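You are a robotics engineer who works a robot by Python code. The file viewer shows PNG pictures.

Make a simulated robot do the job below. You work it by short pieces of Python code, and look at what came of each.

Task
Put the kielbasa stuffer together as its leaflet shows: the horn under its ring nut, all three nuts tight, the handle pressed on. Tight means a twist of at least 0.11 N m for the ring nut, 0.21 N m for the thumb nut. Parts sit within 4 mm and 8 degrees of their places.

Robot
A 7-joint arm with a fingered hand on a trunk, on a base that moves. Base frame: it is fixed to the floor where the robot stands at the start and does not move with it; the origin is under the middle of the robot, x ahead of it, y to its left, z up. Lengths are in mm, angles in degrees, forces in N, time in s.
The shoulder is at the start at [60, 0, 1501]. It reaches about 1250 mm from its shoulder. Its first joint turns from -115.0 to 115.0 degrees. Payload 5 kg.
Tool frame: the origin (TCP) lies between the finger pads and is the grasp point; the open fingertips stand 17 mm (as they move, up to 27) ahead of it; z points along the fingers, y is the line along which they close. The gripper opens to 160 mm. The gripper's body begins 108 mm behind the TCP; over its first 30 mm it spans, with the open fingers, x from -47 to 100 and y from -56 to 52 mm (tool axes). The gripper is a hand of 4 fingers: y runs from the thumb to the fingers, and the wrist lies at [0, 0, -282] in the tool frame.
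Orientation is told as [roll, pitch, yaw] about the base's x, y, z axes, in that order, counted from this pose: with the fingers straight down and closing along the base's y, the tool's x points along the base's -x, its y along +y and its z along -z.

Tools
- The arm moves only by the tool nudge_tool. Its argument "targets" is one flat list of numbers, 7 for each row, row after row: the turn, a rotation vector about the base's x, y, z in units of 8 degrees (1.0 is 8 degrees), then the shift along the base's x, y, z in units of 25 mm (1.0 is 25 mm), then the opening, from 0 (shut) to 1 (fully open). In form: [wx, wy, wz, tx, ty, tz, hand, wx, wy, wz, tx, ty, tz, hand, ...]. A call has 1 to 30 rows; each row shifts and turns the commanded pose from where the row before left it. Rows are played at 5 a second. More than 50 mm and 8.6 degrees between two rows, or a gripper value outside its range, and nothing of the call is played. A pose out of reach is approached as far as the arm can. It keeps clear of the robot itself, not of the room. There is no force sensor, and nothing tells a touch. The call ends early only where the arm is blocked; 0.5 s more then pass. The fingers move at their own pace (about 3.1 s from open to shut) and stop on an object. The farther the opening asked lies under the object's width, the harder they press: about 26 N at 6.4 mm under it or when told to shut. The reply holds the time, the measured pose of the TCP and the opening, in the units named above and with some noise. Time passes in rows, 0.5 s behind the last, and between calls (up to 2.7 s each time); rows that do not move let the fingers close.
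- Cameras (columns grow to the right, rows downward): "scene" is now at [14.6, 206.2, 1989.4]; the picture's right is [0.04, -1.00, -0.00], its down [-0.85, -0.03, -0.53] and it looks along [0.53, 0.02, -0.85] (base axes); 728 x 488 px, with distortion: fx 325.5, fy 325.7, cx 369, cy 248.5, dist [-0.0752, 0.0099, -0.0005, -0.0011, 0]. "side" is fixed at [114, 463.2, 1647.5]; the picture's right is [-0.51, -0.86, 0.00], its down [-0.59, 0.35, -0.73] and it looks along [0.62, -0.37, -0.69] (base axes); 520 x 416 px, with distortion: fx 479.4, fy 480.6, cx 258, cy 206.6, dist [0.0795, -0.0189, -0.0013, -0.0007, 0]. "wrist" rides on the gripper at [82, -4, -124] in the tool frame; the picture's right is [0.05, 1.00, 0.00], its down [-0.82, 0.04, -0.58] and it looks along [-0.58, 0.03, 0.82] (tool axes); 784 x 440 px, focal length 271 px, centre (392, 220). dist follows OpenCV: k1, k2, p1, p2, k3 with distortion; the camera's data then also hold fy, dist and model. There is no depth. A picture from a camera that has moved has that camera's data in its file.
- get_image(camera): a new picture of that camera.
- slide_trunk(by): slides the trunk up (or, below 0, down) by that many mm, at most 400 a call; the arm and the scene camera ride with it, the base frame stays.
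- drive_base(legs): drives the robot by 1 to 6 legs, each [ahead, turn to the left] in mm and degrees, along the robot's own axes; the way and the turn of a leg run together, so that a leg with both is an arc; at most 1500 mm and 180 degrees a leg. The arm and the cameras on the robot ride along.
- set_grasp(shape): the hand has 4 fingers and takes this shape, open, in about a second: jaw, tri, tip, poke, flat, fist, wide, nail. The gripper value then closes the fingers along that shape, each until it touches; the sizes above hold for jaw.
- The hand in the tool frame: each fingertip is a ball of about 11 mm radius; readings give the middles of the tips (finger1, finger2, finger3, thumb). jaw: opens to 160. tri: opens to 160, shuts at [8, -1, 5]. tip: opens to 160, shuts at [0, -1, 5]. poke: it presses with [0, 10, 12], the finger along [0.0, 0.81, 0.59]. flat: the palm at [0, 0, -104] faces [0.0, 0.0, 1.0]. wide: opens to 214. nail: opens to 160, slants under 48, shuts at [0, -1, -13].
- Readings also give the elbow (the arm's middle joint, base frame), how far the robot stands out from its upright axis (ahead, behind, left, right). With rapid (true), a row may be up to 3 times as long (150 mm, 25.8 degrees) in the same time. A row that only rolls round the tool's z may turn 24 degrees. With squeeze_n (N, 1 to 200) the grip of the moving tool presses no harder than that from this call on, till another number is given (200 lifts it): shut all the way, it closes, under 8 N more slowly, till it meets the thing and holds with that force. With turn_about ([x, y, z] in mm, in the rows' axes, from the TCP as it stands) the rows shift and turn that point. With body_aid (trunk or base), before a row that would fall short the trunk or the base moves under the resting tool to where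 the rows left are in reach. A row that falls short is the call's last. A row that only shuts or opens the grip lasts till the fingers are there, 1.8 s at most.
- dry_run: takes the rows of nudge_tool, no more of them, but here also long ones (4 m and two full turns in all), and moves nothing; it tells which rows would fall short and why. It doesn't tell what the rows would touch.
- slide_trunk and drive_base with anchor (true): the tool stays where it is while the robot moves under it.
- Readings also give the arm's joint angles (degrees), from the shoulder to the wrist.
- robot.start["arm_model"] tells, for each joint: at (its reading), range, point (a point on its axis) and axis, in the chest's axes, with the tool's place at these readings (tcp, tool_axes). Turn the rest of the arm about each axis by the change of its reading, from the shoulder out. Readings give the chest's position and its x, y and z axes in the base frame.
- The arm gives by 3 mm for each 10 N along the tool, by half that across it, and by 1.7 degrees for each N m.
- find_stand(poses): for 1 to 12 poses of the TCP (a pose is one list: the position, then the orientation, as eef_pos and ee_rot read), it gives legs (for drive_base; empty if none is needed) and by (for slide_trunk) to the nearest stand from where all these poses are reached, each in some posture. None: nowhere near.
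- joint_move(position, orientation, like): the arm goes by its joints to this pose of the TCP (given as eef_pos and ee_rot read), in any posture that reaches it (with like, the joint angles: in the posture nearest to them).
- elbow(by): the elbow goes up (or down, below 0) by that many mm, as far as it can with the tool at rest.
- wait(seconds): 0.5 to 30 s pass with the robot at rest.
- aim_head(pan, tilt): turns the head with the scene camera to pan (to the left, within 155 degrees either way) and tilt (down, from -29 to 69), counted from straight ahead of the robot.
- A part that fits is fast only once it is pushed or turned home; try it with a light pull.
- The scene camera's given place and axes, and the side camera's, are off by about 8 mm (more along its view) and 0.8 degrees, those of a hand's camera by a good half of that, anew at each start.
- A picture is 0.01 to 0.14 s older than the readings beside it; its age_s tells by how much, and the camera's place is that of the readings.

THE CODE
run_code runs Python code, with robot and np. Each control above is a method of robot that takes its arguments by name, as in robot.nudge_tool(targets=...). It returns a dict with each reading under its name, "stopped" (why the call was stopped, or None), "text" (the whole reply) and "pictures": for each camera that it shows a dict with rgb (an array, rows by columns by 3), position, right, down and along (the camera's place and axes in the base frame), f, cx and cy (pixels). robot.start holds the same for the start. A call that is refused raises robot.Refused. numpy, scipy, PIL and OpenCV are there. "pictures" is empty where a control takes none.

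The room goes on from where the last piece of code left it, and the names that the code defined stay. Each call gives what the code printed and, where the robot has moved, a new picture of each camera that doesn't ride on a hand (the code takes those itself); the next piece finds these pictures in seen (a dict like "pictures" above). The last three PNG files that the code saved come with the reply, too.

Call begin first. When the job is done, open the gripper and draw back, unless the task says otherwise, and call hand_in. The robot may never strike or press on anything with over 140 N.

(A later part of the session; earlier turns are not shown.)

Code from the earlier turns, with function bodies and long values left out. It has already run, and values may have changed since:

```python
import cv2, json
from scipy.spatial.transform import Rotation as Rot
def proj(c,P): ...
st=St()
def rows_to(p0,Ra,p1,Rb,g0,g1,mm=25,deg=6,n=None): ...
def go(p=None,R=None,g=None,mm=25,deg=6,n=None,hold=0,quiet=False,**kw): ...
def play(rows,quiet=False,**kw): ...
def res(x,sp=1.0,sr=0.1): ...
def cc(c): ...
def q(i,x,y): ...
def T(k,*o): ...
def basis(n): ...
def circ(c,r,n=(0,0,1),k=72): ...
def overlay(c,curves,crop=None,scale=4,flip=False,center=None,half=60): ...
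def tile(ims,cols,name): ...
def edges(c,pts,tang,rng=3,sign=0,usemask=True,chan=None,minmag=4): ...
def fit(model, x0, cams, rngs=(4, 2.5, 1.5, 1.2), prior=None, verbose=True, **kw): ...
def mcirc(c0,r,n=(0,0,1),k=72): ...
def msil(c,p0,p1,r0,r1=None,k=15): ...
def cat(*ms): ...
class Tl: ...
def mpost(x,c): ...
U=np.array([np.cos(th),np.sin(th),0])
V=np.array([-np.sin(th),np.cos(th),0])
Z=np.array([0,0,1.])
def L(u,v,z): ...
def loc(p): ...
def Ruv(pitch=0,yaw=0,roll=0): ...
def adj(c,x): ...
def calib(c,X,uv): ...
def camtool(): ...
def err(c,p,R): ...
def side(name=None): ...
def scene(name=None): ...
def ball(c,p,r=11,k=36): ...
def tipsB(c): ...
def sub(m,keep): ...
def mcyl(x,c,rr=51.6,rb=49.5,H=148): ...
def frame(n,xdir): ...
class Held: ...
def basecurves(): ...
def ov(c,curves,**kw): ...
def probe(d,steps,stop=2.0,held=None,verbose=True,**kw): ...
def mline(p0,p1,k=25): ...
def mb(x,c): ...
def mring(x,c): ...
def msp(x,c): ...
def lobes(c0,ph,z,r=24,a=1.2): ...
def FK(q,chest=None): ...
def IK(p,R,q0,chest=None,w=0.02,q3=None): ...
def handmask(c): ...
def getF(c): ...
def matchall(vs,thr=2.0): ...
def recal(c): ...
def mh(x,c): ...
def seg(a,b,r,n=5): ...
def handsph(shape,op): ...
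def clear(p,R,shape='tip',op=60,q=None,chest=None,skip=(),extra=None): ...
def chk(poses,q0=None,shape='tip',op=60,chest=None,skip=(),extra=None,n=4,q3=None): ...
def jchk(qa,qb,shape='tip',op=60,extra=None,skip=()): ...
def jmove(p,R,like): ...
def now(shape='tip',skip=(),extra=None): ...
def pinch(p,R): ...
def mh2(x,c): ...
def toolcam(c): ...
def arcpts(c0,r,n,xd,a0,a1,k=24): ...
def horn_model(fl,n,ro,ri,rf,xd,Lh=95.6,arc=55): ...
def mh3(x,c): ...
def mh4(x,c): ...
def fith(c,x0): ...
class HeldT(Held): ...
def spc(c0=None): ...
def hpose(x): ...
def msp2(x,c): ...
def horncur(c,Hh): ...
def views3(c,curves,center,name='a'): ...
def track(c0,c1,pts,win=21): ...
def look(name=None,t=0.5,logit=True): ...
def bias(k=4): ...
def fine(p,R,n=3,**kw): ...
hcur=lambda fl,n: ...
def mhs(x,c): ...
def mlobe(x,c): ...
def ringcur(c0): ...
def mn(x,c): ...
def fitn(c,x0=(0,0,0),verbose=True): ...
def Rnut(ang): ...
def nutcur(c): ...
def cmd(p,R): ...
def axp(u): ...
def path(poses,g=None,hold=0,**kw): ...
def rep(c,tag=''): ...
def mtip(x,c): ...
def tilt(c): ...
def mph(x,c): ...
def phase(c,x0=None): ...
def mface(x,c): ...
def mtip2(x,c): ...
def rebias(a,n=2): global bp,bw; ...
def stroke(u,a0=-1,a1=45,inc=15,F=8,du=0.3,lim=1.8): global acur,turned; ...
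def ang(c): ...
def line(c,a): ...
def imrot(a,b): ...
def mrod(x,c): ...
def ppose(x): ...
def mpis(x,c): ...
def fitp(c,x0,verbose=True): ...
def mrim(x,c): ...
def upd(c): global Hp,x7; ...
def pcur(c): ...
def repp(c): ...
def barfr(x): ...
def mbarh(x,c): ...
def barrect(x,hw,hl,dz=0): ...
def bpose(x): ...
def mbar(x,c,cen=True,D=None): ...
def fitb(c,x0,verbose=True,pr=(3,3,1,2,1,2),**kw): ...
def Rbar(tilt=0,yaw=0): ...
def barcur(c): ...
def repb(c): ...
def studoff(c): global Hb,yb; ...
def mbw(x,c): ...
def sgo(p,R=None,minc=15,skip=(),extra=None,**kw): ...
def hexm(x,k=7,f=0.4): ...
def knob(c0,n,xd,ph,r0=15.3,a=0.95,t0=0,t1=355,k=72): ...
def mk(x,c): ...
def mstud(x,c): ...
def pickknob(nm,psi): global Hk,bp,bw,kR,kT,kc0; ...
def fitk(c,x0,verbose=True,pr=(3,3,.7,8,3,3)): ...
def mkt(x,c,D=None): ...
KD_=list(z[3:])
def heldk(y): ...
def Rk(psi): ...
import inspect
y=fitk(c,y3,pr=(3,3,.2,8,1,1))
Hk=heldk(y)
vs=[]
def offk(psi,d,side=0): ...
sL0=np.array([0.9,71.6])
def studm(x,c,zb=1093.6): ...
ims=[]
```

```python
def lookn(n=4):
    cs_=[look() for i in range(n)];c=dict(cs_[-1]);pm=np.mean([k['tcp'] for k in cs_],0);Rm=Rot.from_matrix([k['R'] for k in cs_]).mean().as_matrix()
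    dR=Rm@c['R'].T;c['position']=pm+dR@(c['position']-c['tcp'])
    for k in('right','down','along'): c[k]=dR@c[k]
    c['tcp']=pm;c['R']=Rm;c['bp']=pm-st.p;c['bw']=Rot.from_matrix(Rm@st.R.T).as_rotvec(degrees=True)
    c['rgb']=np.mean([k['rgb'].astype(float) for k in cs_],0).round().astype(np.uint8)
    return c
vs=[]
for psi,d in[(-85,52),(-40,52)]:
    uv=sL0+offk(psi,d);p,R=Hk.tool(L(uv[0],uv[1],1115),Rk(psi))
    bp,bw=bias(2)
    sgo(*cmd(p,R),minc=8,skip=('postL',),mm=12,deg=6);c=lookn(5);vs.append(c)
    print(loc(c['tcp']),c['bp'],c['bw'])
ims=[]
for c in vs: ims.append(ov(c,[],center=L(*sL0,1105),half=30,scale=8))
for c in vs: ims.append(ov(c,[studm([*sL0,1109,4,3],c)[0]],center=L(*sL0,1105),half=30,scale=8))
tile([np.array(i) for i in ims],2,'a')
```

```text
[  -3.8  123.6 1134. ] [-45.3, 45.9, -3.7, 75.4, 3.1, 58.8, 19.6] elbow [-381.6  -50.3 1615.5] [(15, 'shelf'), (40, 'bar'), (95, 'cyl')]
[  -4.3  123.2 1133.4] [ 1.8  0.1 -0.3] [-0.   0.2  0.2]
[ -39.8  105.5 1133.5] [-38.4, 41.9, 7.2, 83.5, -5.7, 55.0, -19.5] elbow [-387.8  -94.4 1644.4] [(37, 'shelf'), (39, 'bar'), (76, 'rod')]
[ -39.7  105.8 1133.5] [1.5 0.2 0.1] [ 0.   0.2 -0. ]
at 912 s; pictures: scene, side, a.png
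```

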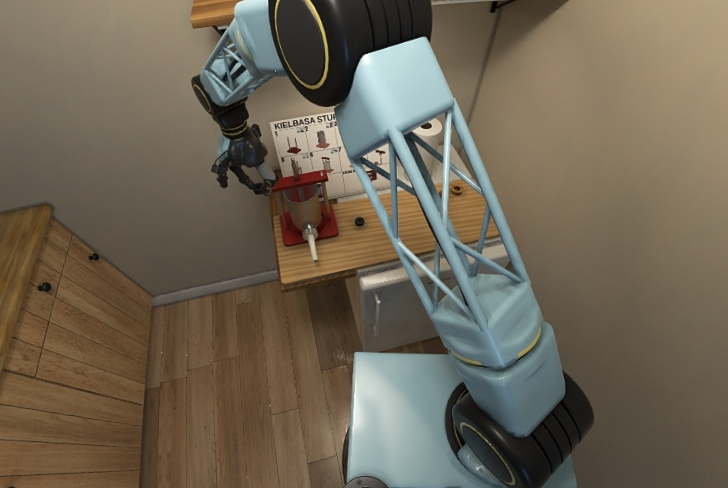

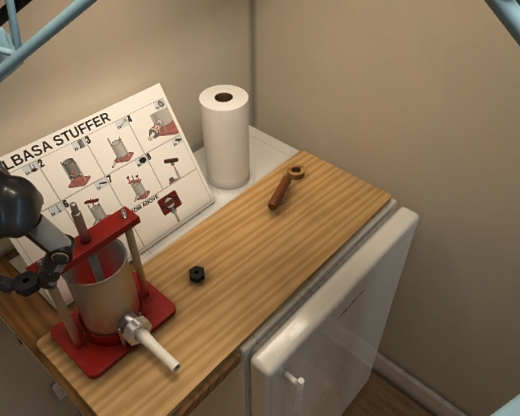

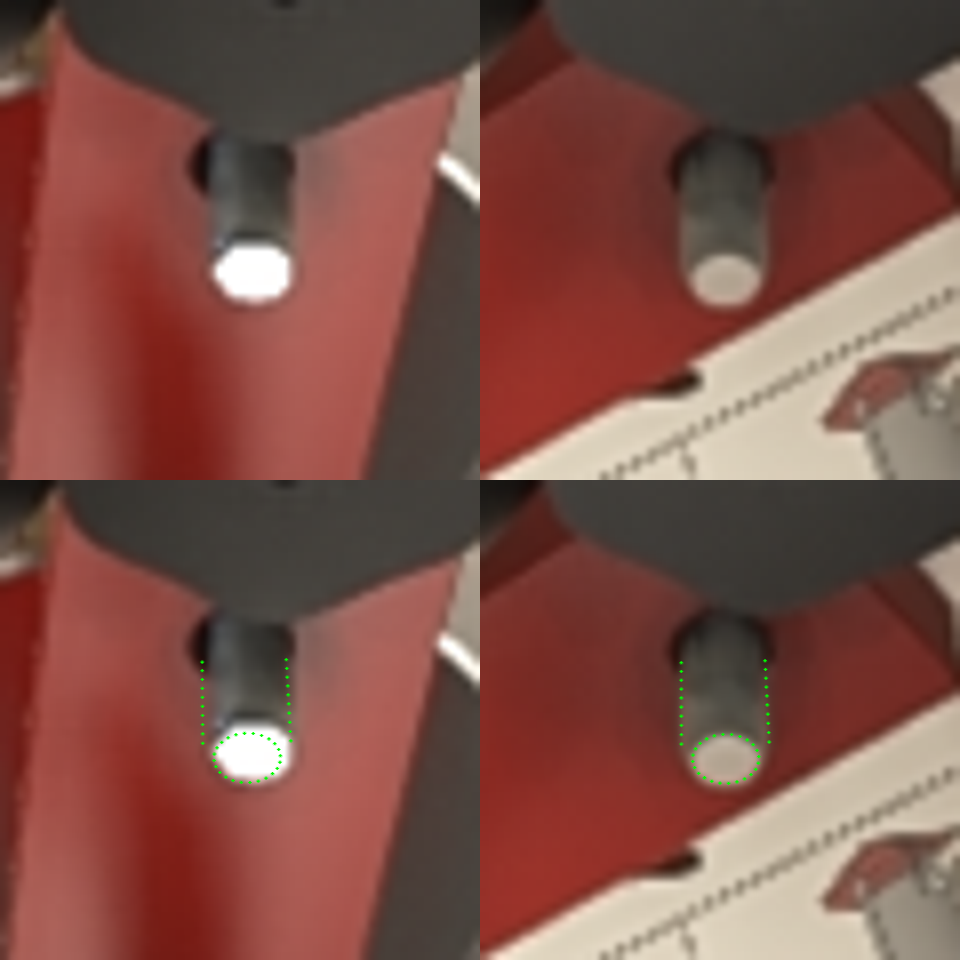

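```python
sL=np.array([1.0,71.7]);c=vs[-1];y=fitk(c,y,pr=(3,3,.2,8,1,1));Hk=heldk(y);yk0=y.copy()
bp,bw=c['bp'],c['bw']
p,R=Hk.tool(L(*sL,1114),Rk(-40))
sgo(*cmd(p,R),minc=8,skip=('postL',),mm=10);c=lookn(5);bp,bw=c['bp'],c['bw'];print(bp,bw,loc(Hk.at(c)[0]) if 0 else '')
go(*cmd(p,R),quiet=True);c=lookn(4);print(c['bp'],c['bw'],loc(c['tcp']),loc(p));bp=(bp+c['bp'])/2;bw=(bw+c['bw'])/2
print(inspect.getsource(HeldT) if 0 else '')
cs_=[c]
for z in[1111,1109,1107.5,1106]:
    go(*cmd(*Hk.tool(L(*sL,z),Rk(-40))),quiet=True,mm=2);c=lookn(3);cs_.append(c);yy=fitk(c,yk0,verbose=False,pr=(3,3,3,8,3,3))
    with np.printoptions(precision=2):print(z,'lag',c['bp']-bp,c['bw']-bw,'nut',yy-yk0,c['open'])
    if (c['bp']-bp)[2]>1.6 or abs(yy[2]-yk0[2])>1.2: break
tile([cv2.resize(k['rgb'][140:320,290:520],None,fx=3,fy=3,interpolation=cv2.INTER_CUBIC) for k in (cs_[0],cs_[-1])],2,'a')
```

```text
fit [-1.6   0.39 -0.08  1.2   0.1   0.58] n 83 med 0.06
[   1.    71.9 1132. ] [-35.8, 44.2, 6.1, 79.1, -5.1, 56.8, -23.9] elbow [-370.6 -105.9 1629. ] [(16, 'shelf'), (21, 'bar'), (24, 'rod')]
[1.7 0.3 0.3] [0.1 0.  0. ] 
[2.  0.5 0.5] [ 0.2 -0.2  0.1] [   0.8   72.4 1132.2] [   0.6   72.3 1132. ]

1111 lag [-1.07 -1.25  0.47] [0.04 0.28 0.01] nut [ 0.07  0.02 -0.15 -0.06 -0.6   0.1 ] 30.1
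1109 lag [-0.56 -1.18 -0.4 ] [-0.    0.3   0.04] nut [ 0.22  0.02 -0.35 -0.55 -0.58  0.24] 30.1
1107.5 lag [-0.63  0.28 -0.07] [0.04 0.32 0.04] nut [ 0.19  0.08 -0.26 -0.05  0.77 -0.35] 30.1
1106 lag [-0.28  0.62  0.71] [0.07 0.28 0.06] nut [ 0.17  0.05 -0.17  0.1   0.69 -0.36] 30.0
at 928 s; pictures: scene, side, a.png
```

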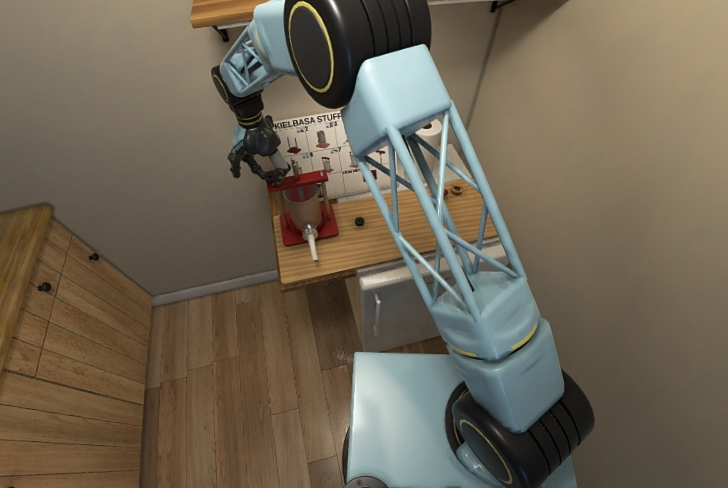

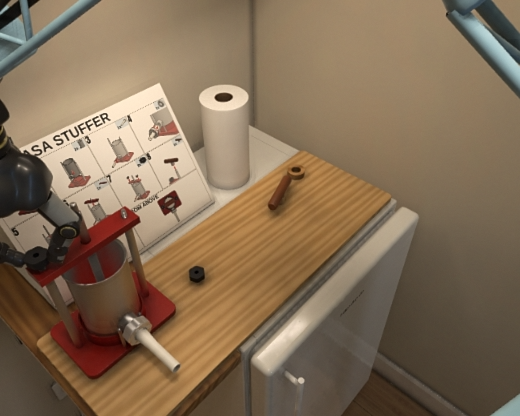

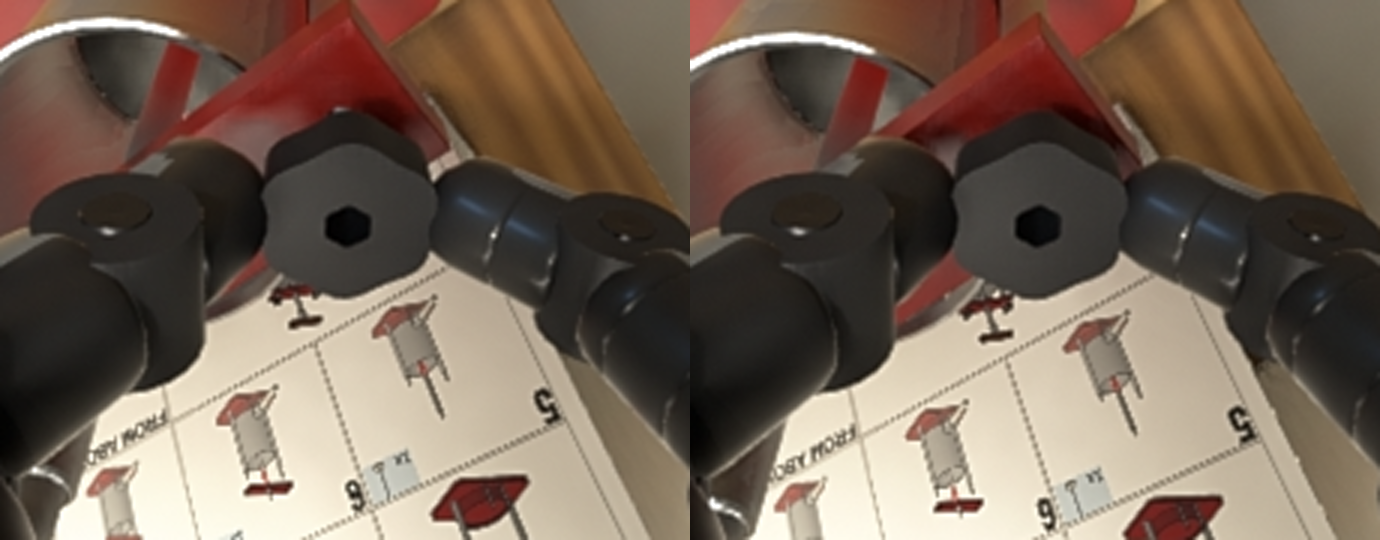

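```python
bp=np.mean([k['bp'] for k in cs_[:3]],0);bw=np.mean([k['bw'] for k in cs_[1:]],0);print(bp,bw)
for z in[1104.5,1103,1101.5,1100,1098.5]:
    go(*cmd(*Hk.tool(L(*sL,z),Rk(-40))),quiet=True,mm=2);c=lookn(4);cs_.append(c);yy=fitk(c,yk0,verbose=False,pr=(3,3,3,8,3,3))
    d=track(cs_[-2],c,np.array([[406.,146.]]),11)
    with np.printoptions(precision=2):print(z,'lag',c['bp']-bp,c['bw']-bw,'nut',yy-yk0,c['open'],'corner px',d)
    if (c['bp']-bp)[2]>1.6 or abs(yy[2]-yk0[2])>1.2: break
tile([cv2.resize(k['rgb'][140:320,290:520],None,fx=3,fy=3,interpolation=cv2.INTER_CUBIC) for k in (cs_[-2],cs_[-1])],2,'a')
print([track(a,b,np.array([[406.,144.]]),11).round(2) for a,b in zip(cs_[:-1],cs_[1:])])
```

```text
[ 1.4 -0.4  0.5] [0.2 0.2 0.1]
1104.5 lag [-1.05 -0.02  0.28] [ 0.04 -0.22  0.07] nut [ 0.26  0.02 -0.31  0.02  2.16 -0.17] 30.0 corner px [[-0.64  0.95]]
1103 lag [0.24 0.46 1.41] [ 0.05 -0.27  0.05] nut [ 0.17 -0.01 -0.21  0.32  1.55 -0.28] 30.0 corner px [[-0.27 -0.2 ]]
1101.5 lag [-0.93  1.3   1.19] [-0.02 -0.25  0.05] nut [ 0.33 -0.05 -0.44  0.1   2.93 -0.24] 30.0 corner px [[-0.14  1.17]]
1100 lag [-0.69  0.72  0.97] [ 0.04 -0.25  0.02] nut [-0.5  -0.3  -0.1  -0.02 -1.1  -0.44] 29.5 corner px [[0.91 0.29]]
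1098.5 lag [-0.63  0.86  2.14] [ 0.04 -0.26  0.02] nut [-0.49 -0.47 -0.41 -0.43 -0.92 -0.51] 29.7 corner px [[-0.24  0.11]]
[array([[2.3, 1.9]], dtype=float32), array([[-0.8,  2.2]], dtype=float32), array([[-0.6,  0.7]], dtype=float32), array([[-0.5,  0.7]], dtype=float32), array([[-0.6,  0.9]], dtype=float32), array([[-0.2, -0.2]], dtype=float32), array([[-0.2,  1.2]], dtype=float32), array([[0.9, 0.4]], dtype=float32), array([[-0.3,  0.1]], dtype=float32)]
at 940 s; pictures: scene, side, a.png
```

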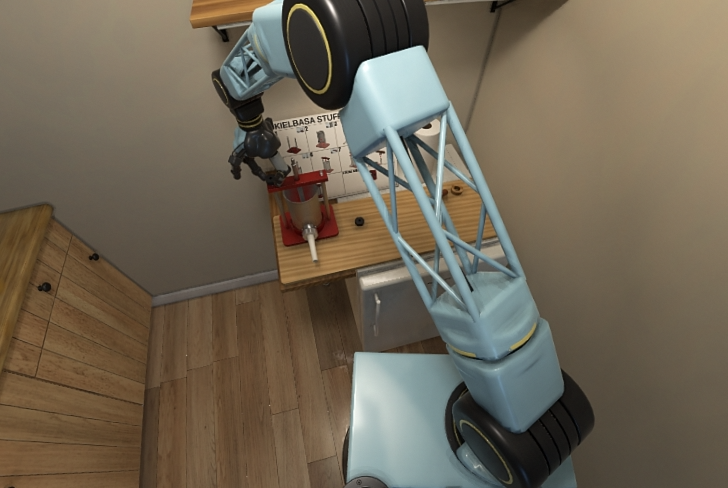

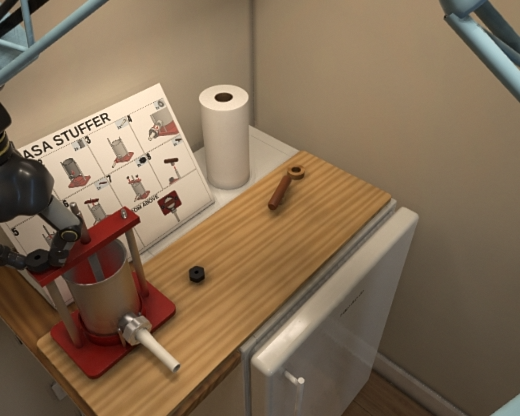

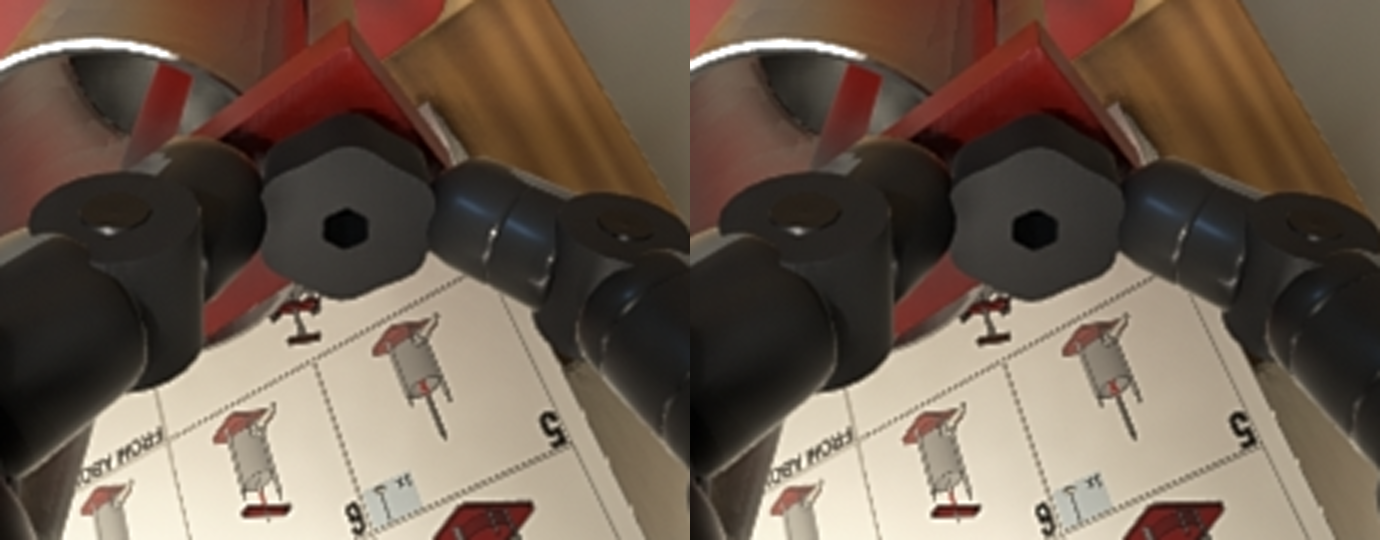

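```python
c0=c;ref0=side();print(loc(c['tcp']))
ax=c['tcp']+c['R']@(kT+yy[:3]);print('nut axis',loc(ax))
def turnk(dpsi,dz=0,deg=7.5,pt=None,**kw):
    # turn about the vertical through tool point pt
    pt=np.zeros(3) if pt is None else pt;n=max(1,int(np.ceil(abs(dpsi)/deg)));o=st.p+st.R@pt;ps=[]
    for t in np.linspace(0,1,n+1)[1:]:
        R=Rot.from_rotvec(Z*dpsi*t,degrees=True).as_matrix()@st.R;ps.append((o+Z*dz*t-R@pt,R))
    rows=[];p0,R0=st.p,st.R
    for p,R in ps: rows+=rows_to(p0,R0,p,R,st.g,st.g,25,8.5,1);p0,R0=p,R
    return play(rows,True,**kw)
cs2=[c]
for i in range(3):
    turnk(-70/3,-0.15,deg=6,pt=kT+yy[:3]);c=lookn(3);cs2.append(c);y_=fitk(c,yy,verbose=False,pr=(3,3,3,15,3,3))
    with np.printoptions(precision=2):print(loc(c['tcp']),'lag',c['bp']-bp,c['bw']-bw,'nut',y_-yk0,c['open'],st.last['joint angles'])
tile([cv2.resize(k['rgb'][110:330,280:530],None,fx=3,fy=3,interpolation=cv2.INTER_CUBIC) for k in cs2],2,'a')
```

```text
[   0.2   73.3 1118.6]
nut axis [   0.7   72.  1117.6]
[   0.63   73.65 1116.93] lag [-0.82  1.07  0.6 ] [ 0.09 -0.43  0.39] nut [-1.5  -0.66 -1.2   7.85 -0.88 -0.51] 28.9 [-39.3, 44.9, 0.8, 79.4, -0.9, 55.4, -3.4]
[   1.6    73.87 1117.89] lag [-0.5   1.52  1.7 ] [-0.08 -0.36  0.11] nut [-1.74 -0.34 -1.11  8.84 -1.   -0.59] 28.6 [-42.6, 45.2, -4.6, 79.1, 3.6, 55.8, 17.1]
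[   2.1    72.77 1117.73] lag [-0.24  0.8   1.7 ] [ 0.15 -0.31  0.18] nut [-1.22 -0.13 -1.2  10.06 -0.78 -0.85] 28.7 [-45.6, 45.5, -9.7, 79.0, 8.3, 56.1, 37.1]
at 948 s; pictures: scene, side, a.png
```

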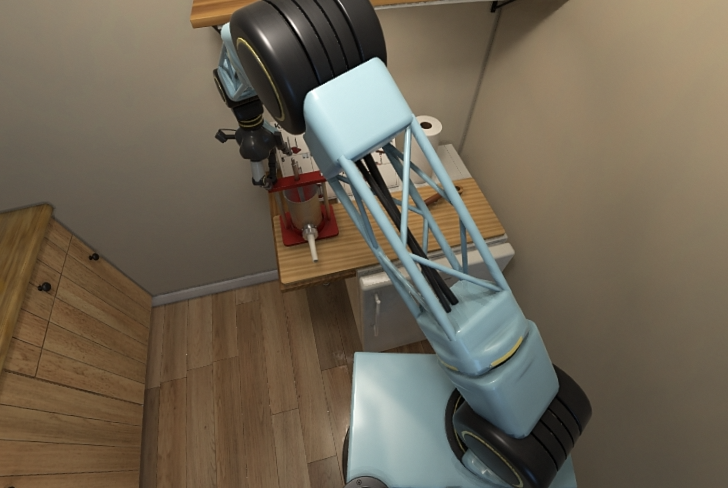

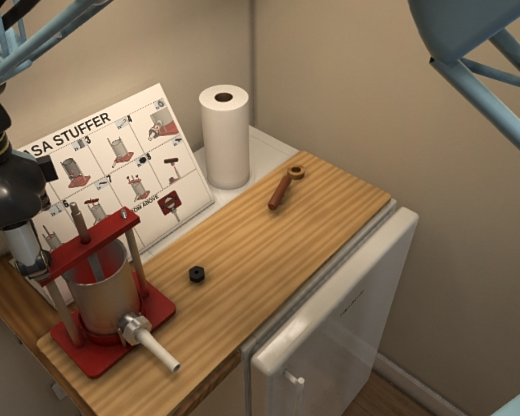

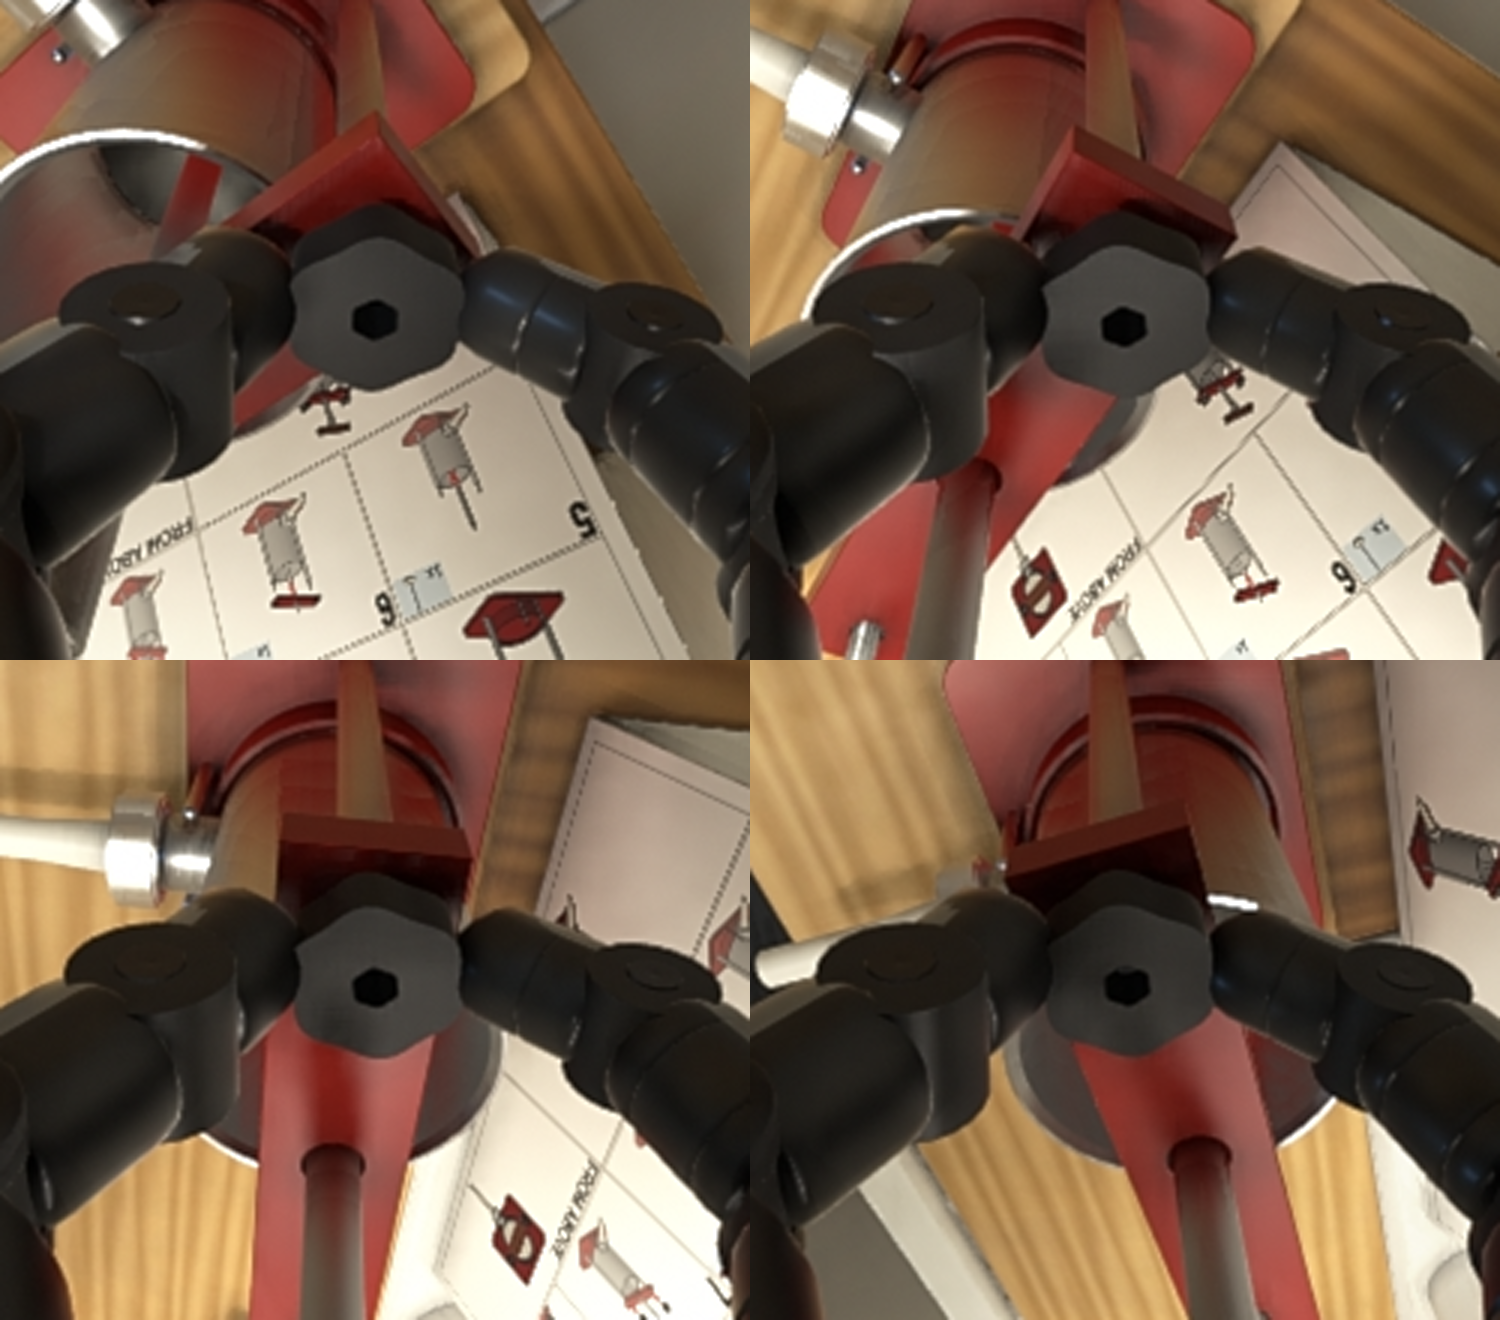

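```python
go(g=0.27,hold=2,quiet=True);c=lookn(3);print(c['open'],loc(c['tcp']),c['bp'],c['bw']);ca=c
y_a=fitk(c,y_,pr=(3,3,3,15,1,1))
turnk(60,0);c=lookn(3);print(c['open'],loc(c['tcp']),c['bp'],c['bw']);cb=c
y_b=fitk(c,y_a,pr=(3,3,3,15,1,1))
tile([np.array(ov(toolcam(k),[mkt(yv,k)[0]],crop=(330,150,480,270),scale=5)) for k,yv in((ca,y_a),(cb,y_b))],2,'a')
for k,yv in((ca,y_a),(cb,y_b)): print(loc(k['tcp']+k['R']@(kT+yv[:3])))
```

```text
42.8 [   1.4   73.4 1117.6] [0.3 0.8 2.1] [ 0.3 -0.   0.2]
fit [-2.28  0.3  -1.34 11.21 -0.37 -0.07] n 83 med 0.06
42.8 [   0.8   71.6 1117.4] [ 0.2 -1.   1.8] [ 0.  -0.1 -0.1]
fit [-1.73 -0.42 -1.77 11.26 -0.66 -0.01] n 84 med 0.13
[   0.7   72.2 1117.4]
[   0.6   70.3 1117.6]
at 955 s; pictures: scene, side, a.png
```

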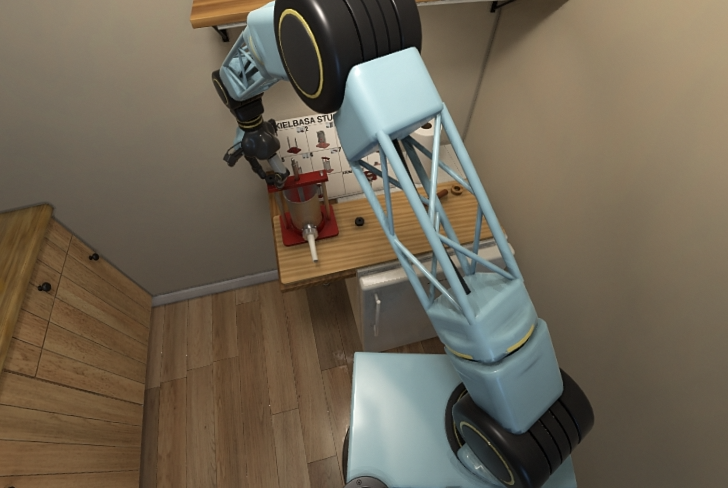

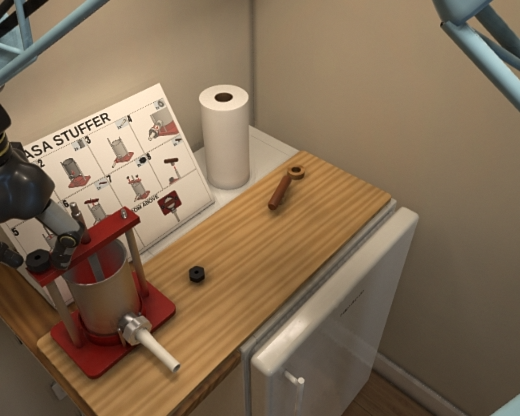

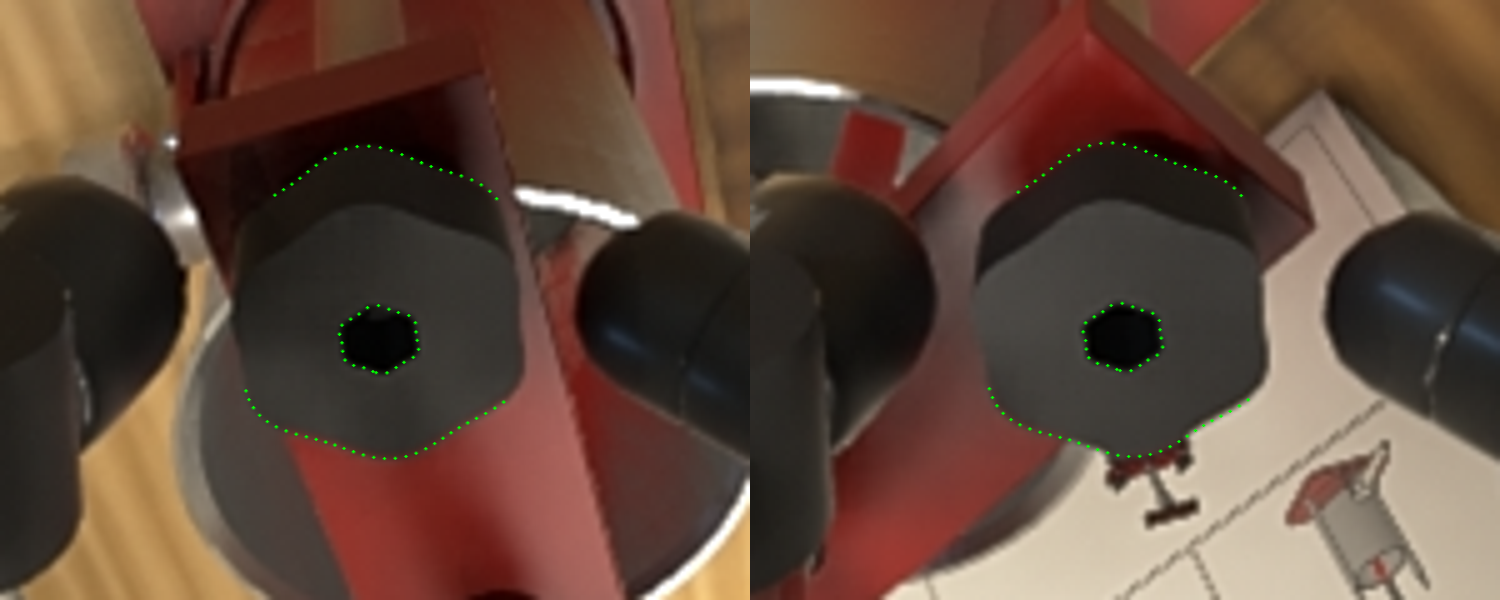

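```python
def mnut(x,c):
    n=np.array([0,0,-1.]);xd=np.array([-1.,0,0]);c0=np.array(x[:3]);D=KD_
    return cat(knob(c0,n,xd,x[3],D[0],D[1],-62,62,30),knob(c0,n,xd,x[3],D[2],0.25,k=24),knob(c0-n*D[3],n,xd,x[3],D[0],D[1],130,230,24))
def fitn(c,x0,phs=(0,)):
    best=None;tc=toolcam(c)
    for dp in phs:
        x=fit(mnut,np.array(x0)+[0,0,0,dp],[tc],rngs=(3,1.5,1),usemask=False,verbose=False,minmag=2.0,prior=(4,4,2,30))
        p,t=mnut(x,tc);e,n,ok=edges(tc,p,t,rng=1.5,usemask=False,minmag=2.0);r=np.abs(((proj(tc,p)-e)*n).sum(1));sc=np.where(ok,np.minimum(r,.6),.6).mean()
        if best is None or sc<best[0]: best=(sc,x)
    x=best[1].copy();x[3]=(x[3]+25)%60-25
    return x,best[0]
def psi_of(R): xd=-R[:,0];return np.degrees(np.arctan2(xd@V,xd@U))
xk=np.r_[kT+y_b[:3],11.];xk,sc=fitn(cb,xk);print(xk,sc,psi_of(cb['R']))
klog=[];ktot=60
def kstroke(pend,zmin=1111.8,sq=10,dz=-0.4,ph0=3,pmax=-38):
    global xk,ktot
    c=lookn(2);x,sc=fitn(c,xk,(0,-15,15));top=c['tcp']+c['R']@x[:3];ps=psi_of(c['R'])
    assert sc<0.35,('bad fit',sc,x)
    zt=max(zmin,top[2]-2.5);off=top-c['tcp'];off[2]=zt-c['tcp'][2];assert np.linalg.norm(off)<7,off
    off[2]*=0.7
    dp=min(x[3]-ph0,pmax-ps)
    Rv=Rot.from_rotvec(-c['bw']*[1,1,0]*0.0,degrees=True).as_matrix()
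    go(st.p+off,Rot.from_rotvec(Z*dp,degrees=True).as_matrix()@st.R,quiet=True,mm=5,deg=7)
    go(g=0.0,n=1,hold=1,quiet=True,squeeze_n=sq)
    a=pend-(ps+dp);turnk(a,dz)
    c2=look();x2,sc2=fitn(c2,np.r_[0,0,x[2]+off[2],8],(0,-12,12,24))
    go(g=0.265,n=1,hold=1,quiet=True)
    adv=-a-(x2[3]-(x[3]-dp));ktot+=adv
    klog.append((c,c2,x,x2))
    with np.printoptions(precision=1):print('top',loc(top),'x',x,'psi %.0f'%(ps+dp),'| end',x2,'sc %.2f %.2f'%(sc,sc2),'op',c2['open'],'adv %.0f tot %.0f'%(adv,ktot),'tilt',c['bw'][:2])
    back=min(60+x2[3]-ph0,pmax-pend);turnk(back,0,deg=8.4);xk=np.r_[x2[:3],(x2[3]+60-back+25)%60-25]
    return x2,adv
for i in range(6):
    x2,adv=kstroke(-112)
    if x2[3]>20 or adv<45: break
tile([np.array(ov(toolcam(k[1]),[mnut(k[3],0)[0]],crop=(330,150,480,270),scale=3)) for k in klog],3,'a')
```

```text
[-0.9 -1.  -0.1 11.1] 0.17823601095560118 -50.17028391063411
top [   0.7   70.3 1117.4] x [-0.9 -1.  -0.  11.1] psi -42 | end [ 0.1 -0.3 -2.4  2.7] sc 0.20 0.11 op 27.1 adv 70 tot 130 tilt [ 0.  -0.1]
top [   0.9   71.8 1117.5] x [ 0.4 -0.5 -1.1  3.1] psi -52 | end [ 0.1  0.4 -2.1  4.7] sc 0.19 0.13 op 25.7 adv 58 tot 188 tilt [-0.1 -0.3]
top [   1.1   71.9 1117.3] x [-0.1  0.7 -1.9  2.9] psi -50 | end [-0.9 -0.1 -3.1  9.7] sc 0.16 0.12 op 27.7 adv 55 tot 244 tilt [-0.1  0.3]
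top [   0.5   72.3 1115.9] x [-0.5 -0.  -2.2  3.4] psi -45 | end [-0.  -0.3 -3.1  2.3] sc 0.19 0.13 op 26.5 adv 68 tot 311 tilt [0.2 0.1]
top [   0.9   71.  1115.5] x [ 0.2  0.4 -1.6  3. ] psi -53 | end [-0.3 -0.4 -3.2  4.5] sc 0.18 0.13 op 27.3 adv 58 tot 369 tilt [0.  0.1]
top [   0.8   71.  1115.5] x [-0.  -0.6 -3.1  3.1] psi -51 | end [-0.2 -0.5 -2.7 14.4] sc 0.17 0.12 op 26.6 adv 50 tot 419 tilt [-0.1 -0.1]
at 1015 s; pictures: scene, side, a.png
```

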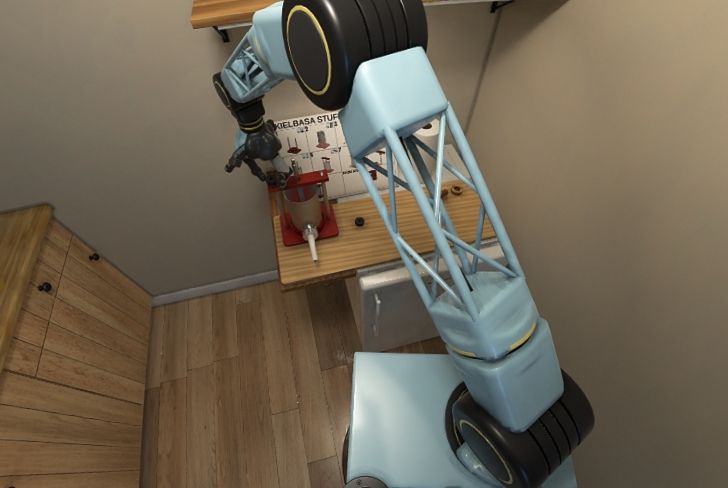

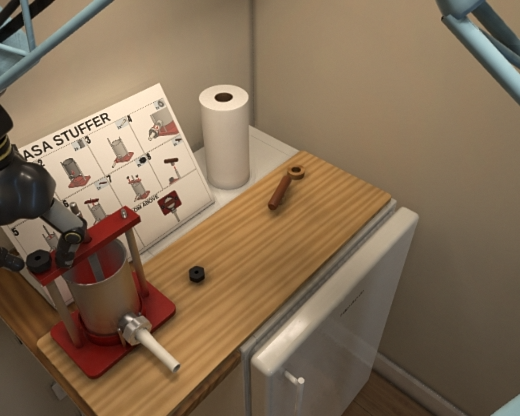

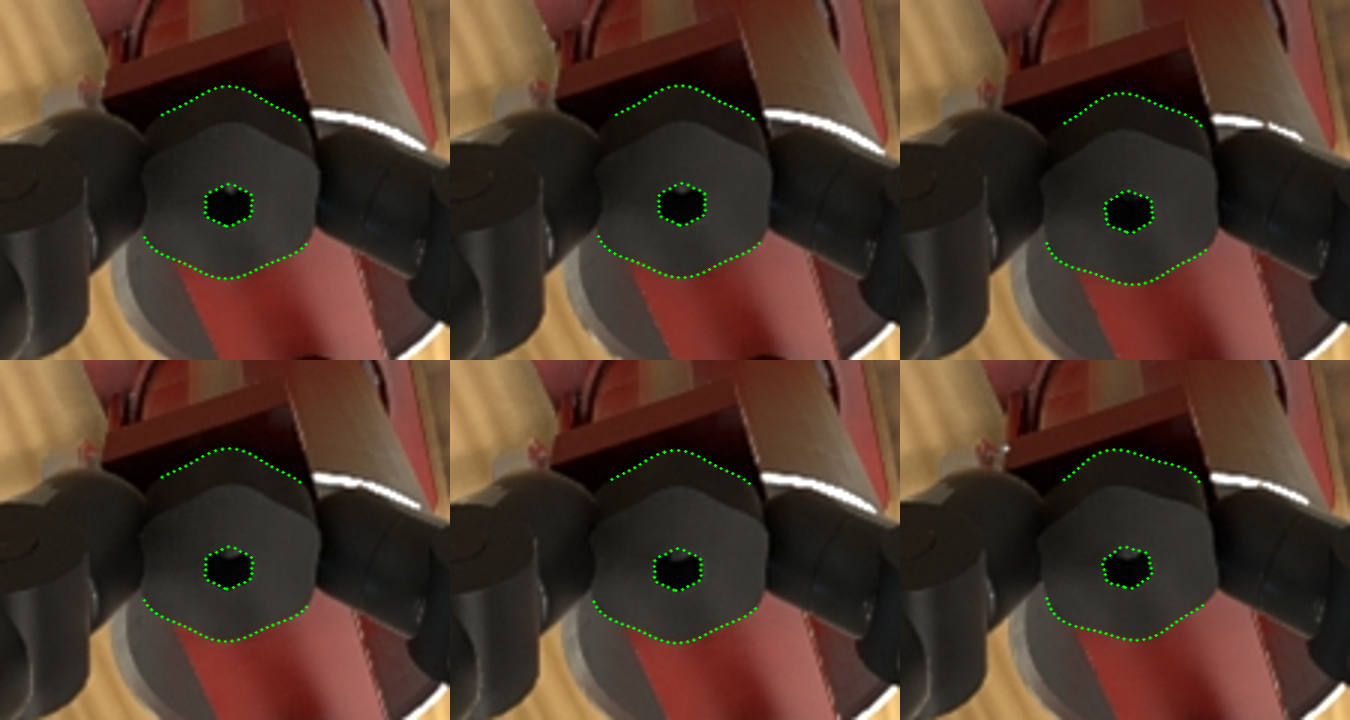

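```python
klog=[]
for i in range(9):
    x2,adv=kstroke(-112,sq=8)
    if x2[3]>22 or adv<42: break
tile([np.array(ov(toolcam(k[1]),[mnut(k[3],0)[0]],crop=(330,150,480,270),scale=3)) for k in klog],3,'a');print(st.last['joint angles'],st.last['elbow'])
```

```text
top [   0.8   72.  1115.6] x [-0.3  0.2 -2.8  3. ] psi -41 | end [ 0.1 -1.7 -2.7  4.1] sc 0.18 0.13 op 29.6 adv 70 tot 489 tilt [ 0.  -0.1]
top [   1.1   71.6 1114.8] x [ 0.8  0.4 -2.3  3.4] psi -50 | end [-0.8 -0.2 -2.4  8.8] sc 0.21 0.12 op 25.6 adv 56 tot 545 tilt [-0. -0.]
top [   1.3   70.7 1114.9] x [-0.7 -1.  -1.5  3.3] psi -46 | end [-0.1 -0.  -3.1 25.1] sc 0.22 0.12 op 27.5 adv 44 tot 589 tilt [-0.  -0.2]
[-35.6, 45.5, 6.4, 79.6, -6.0, 55.3, -25.3] [371.7, 227.6, 1621.8]
at 1045 s; pictures: scene, side, a.png
```

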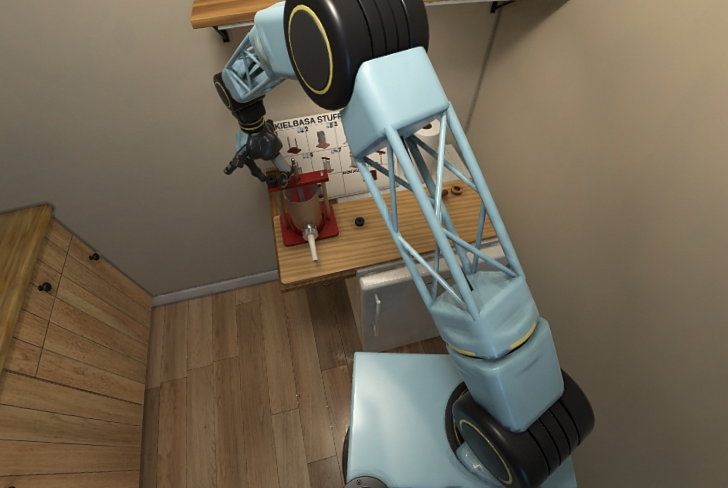

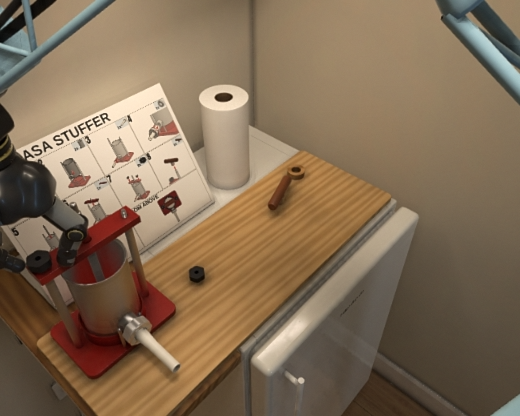

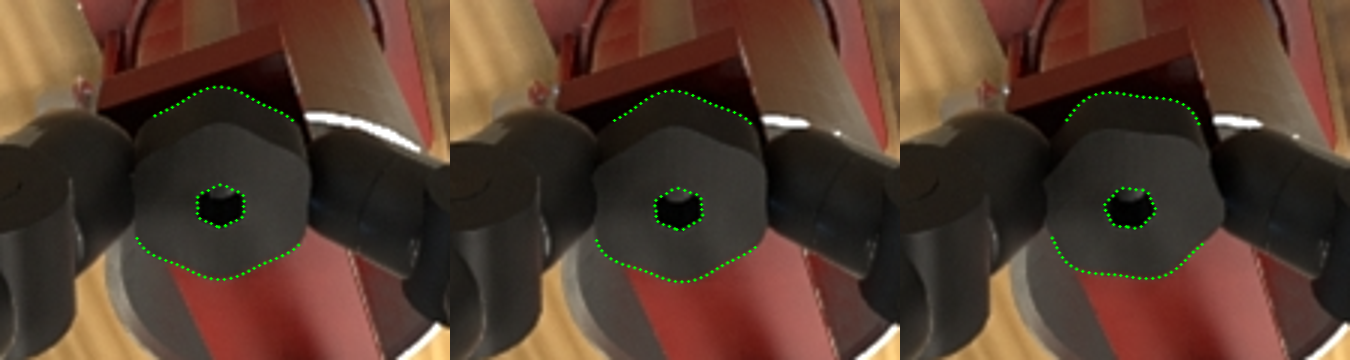

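```python
klog=[]
for i in range(4):
    x2,adv=kstroke(-112,sq=12)
    print(klog[-1][1]['tips'][[1,3]].round(1).tolist(), (klog[-1][1]['bw']-klog[-1][0]['bw']).round(2))
    if x2[3]>25 or adv<35: break
tile([np.array(ov(toolcam(k[1]),[mnut(k[3],0)[0]],crop=(330,150,480,270),scale=4)) for k in klog],2,'a');print(st.last['joint angles'],st.last['elbow'])
```

```text
top [   1.8   71.8 1115.5] x [ 0.1  1.5 -2.4 11.4] psi -38 | end [ -0.5  -1.9  -3.3 -24.4] sc 0.14 0.13 op 28.1 adv 110 tot 699 tilt [-0.2 -0. ]
[[0.2, 20.6, 5.8], [0.1, -27.0, 2.7]] [ 0.3 -0.4  0.3]
top [   1.1   71.9 1115.5] x [-0.5 -0.8 -2.7  3. ] psi -79 | end [-0.7 -0.6 -3.1  2.5] sc 0.12 0.12 op 26.3 adv 33 tot 732 tilt [ 0.1 -0.1]
[[0.6, 21.6, 5.2], [0.4, -26.8, 3.8]] [ 0.1 -0.3  0.2]
[-37.5, 45.4, 3.5, 79.4, -3.5, 55.2, -12.2] [363.1, 237.1, 1618.3]
at 1063 s; pictures: scene, side, a.png
```

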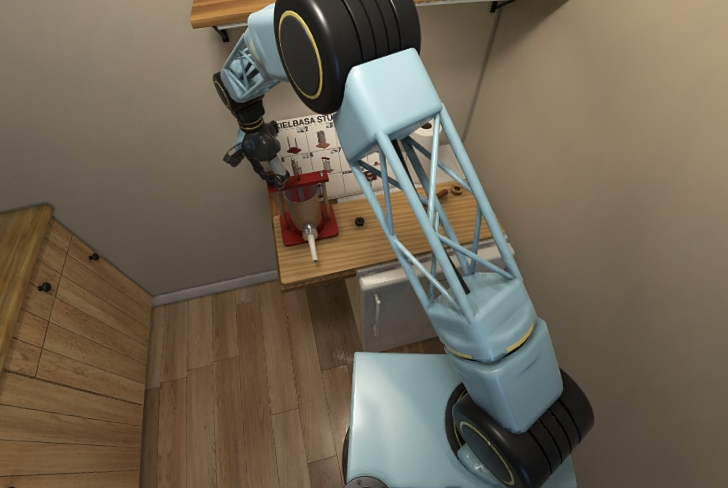

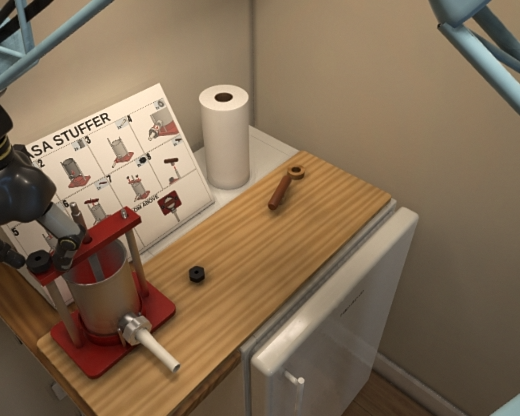

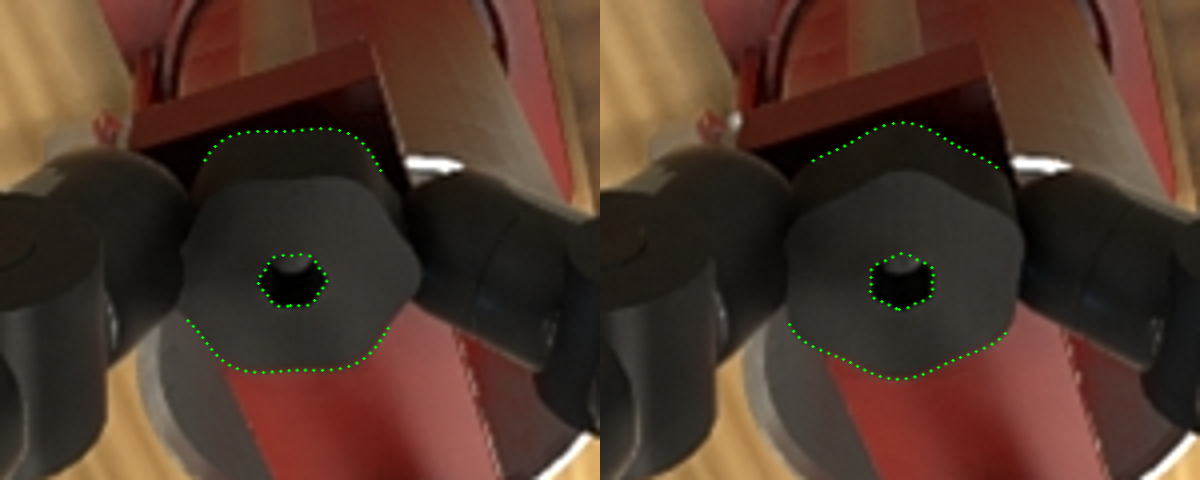

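```python
ktot=672
def kpre(zmin=1111.8,ph0=3,pmax=-38,depth=2.5):
    global xk
    c=lookn(2);x,sc=fitn(c,xk,(0,-15,15,30));top=c['tcp']+c['R']@x[:3];ps=psi_of(c['R'])
    assert sc<0.35,('bad fit',sc,x)
    zt=max(zmin,top[2]-depth);off=top-c['tcp'];off[2]=zt-c['tcp'][2];assert np.linalg.norm(off)<7,off
    off[2]*=0.7;dp=min(x[3]-ph0,pmax-ps)
    go(st.p+off,Rot.from_rotvec(Z*dp,degrees=True).as_matrix()@st.R,quiet=True,mm=5,deg=7)
    with np.printoptions(precision=1):print('top',loc(top),'x',x,'psi %.0f'%(ps+dp),'sc %.2f'%sc,'bw',c['bw'])
    xk=np.r_[0,0,x[2]+off[2],x[3]-dp];return ps+dp,c
ps,c=kpre();s_a=side()
go(g=0.0,n=1,hold=1,quiet=True,squeeze_n=10);cc=[]
for i in range(6):
    if i: turnk(-12,-0.07,deg=6)
    c=look();xk,sc=fitn(c,xk,(0,12));cc.append(c)
    with np.printoptions(precision=2):print(round(psi_of(c['R']),1),xk,c['open'],c['tips'][[1,3]].round(1).tolist(),c['bw'],loc(c['tcp']))
tile([np.array(ov(toolcam(k),[],crop=(310,140,500,280),scale=3)) for k in cc],3,'a')
tile([cv2.resize(k['rgb'][230:300,0:90],None,fx=8,fy=8,interpolation=cv2.INTER_CUBIC) for k in (ref0,s_a)],2,'b')
```

```text
top [   0.6   71.6 1114.7] x [ 0.5 -0.6 -2.4  3.6] psi -52 sc 0.19 bw [-0.1 -0.2 -0.1]
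Traceback (most recent call last):
  File "code106", line 15, in <module>
    c=look();xk,sc=fitn(c,xk,(0,12));cc.append(c)
  File "code43", line 4, in look
    c=_look(name,t,logit);r=st.last
  File "code16", line 9, in look
    raw=robot.get_image(camera='wrist')['pictures']['wrist'];c=cc(raw)
                                                               ~~^^^^^
TypeError: 'list' object is not callable
at 1067 s; pictures: scene, side
```

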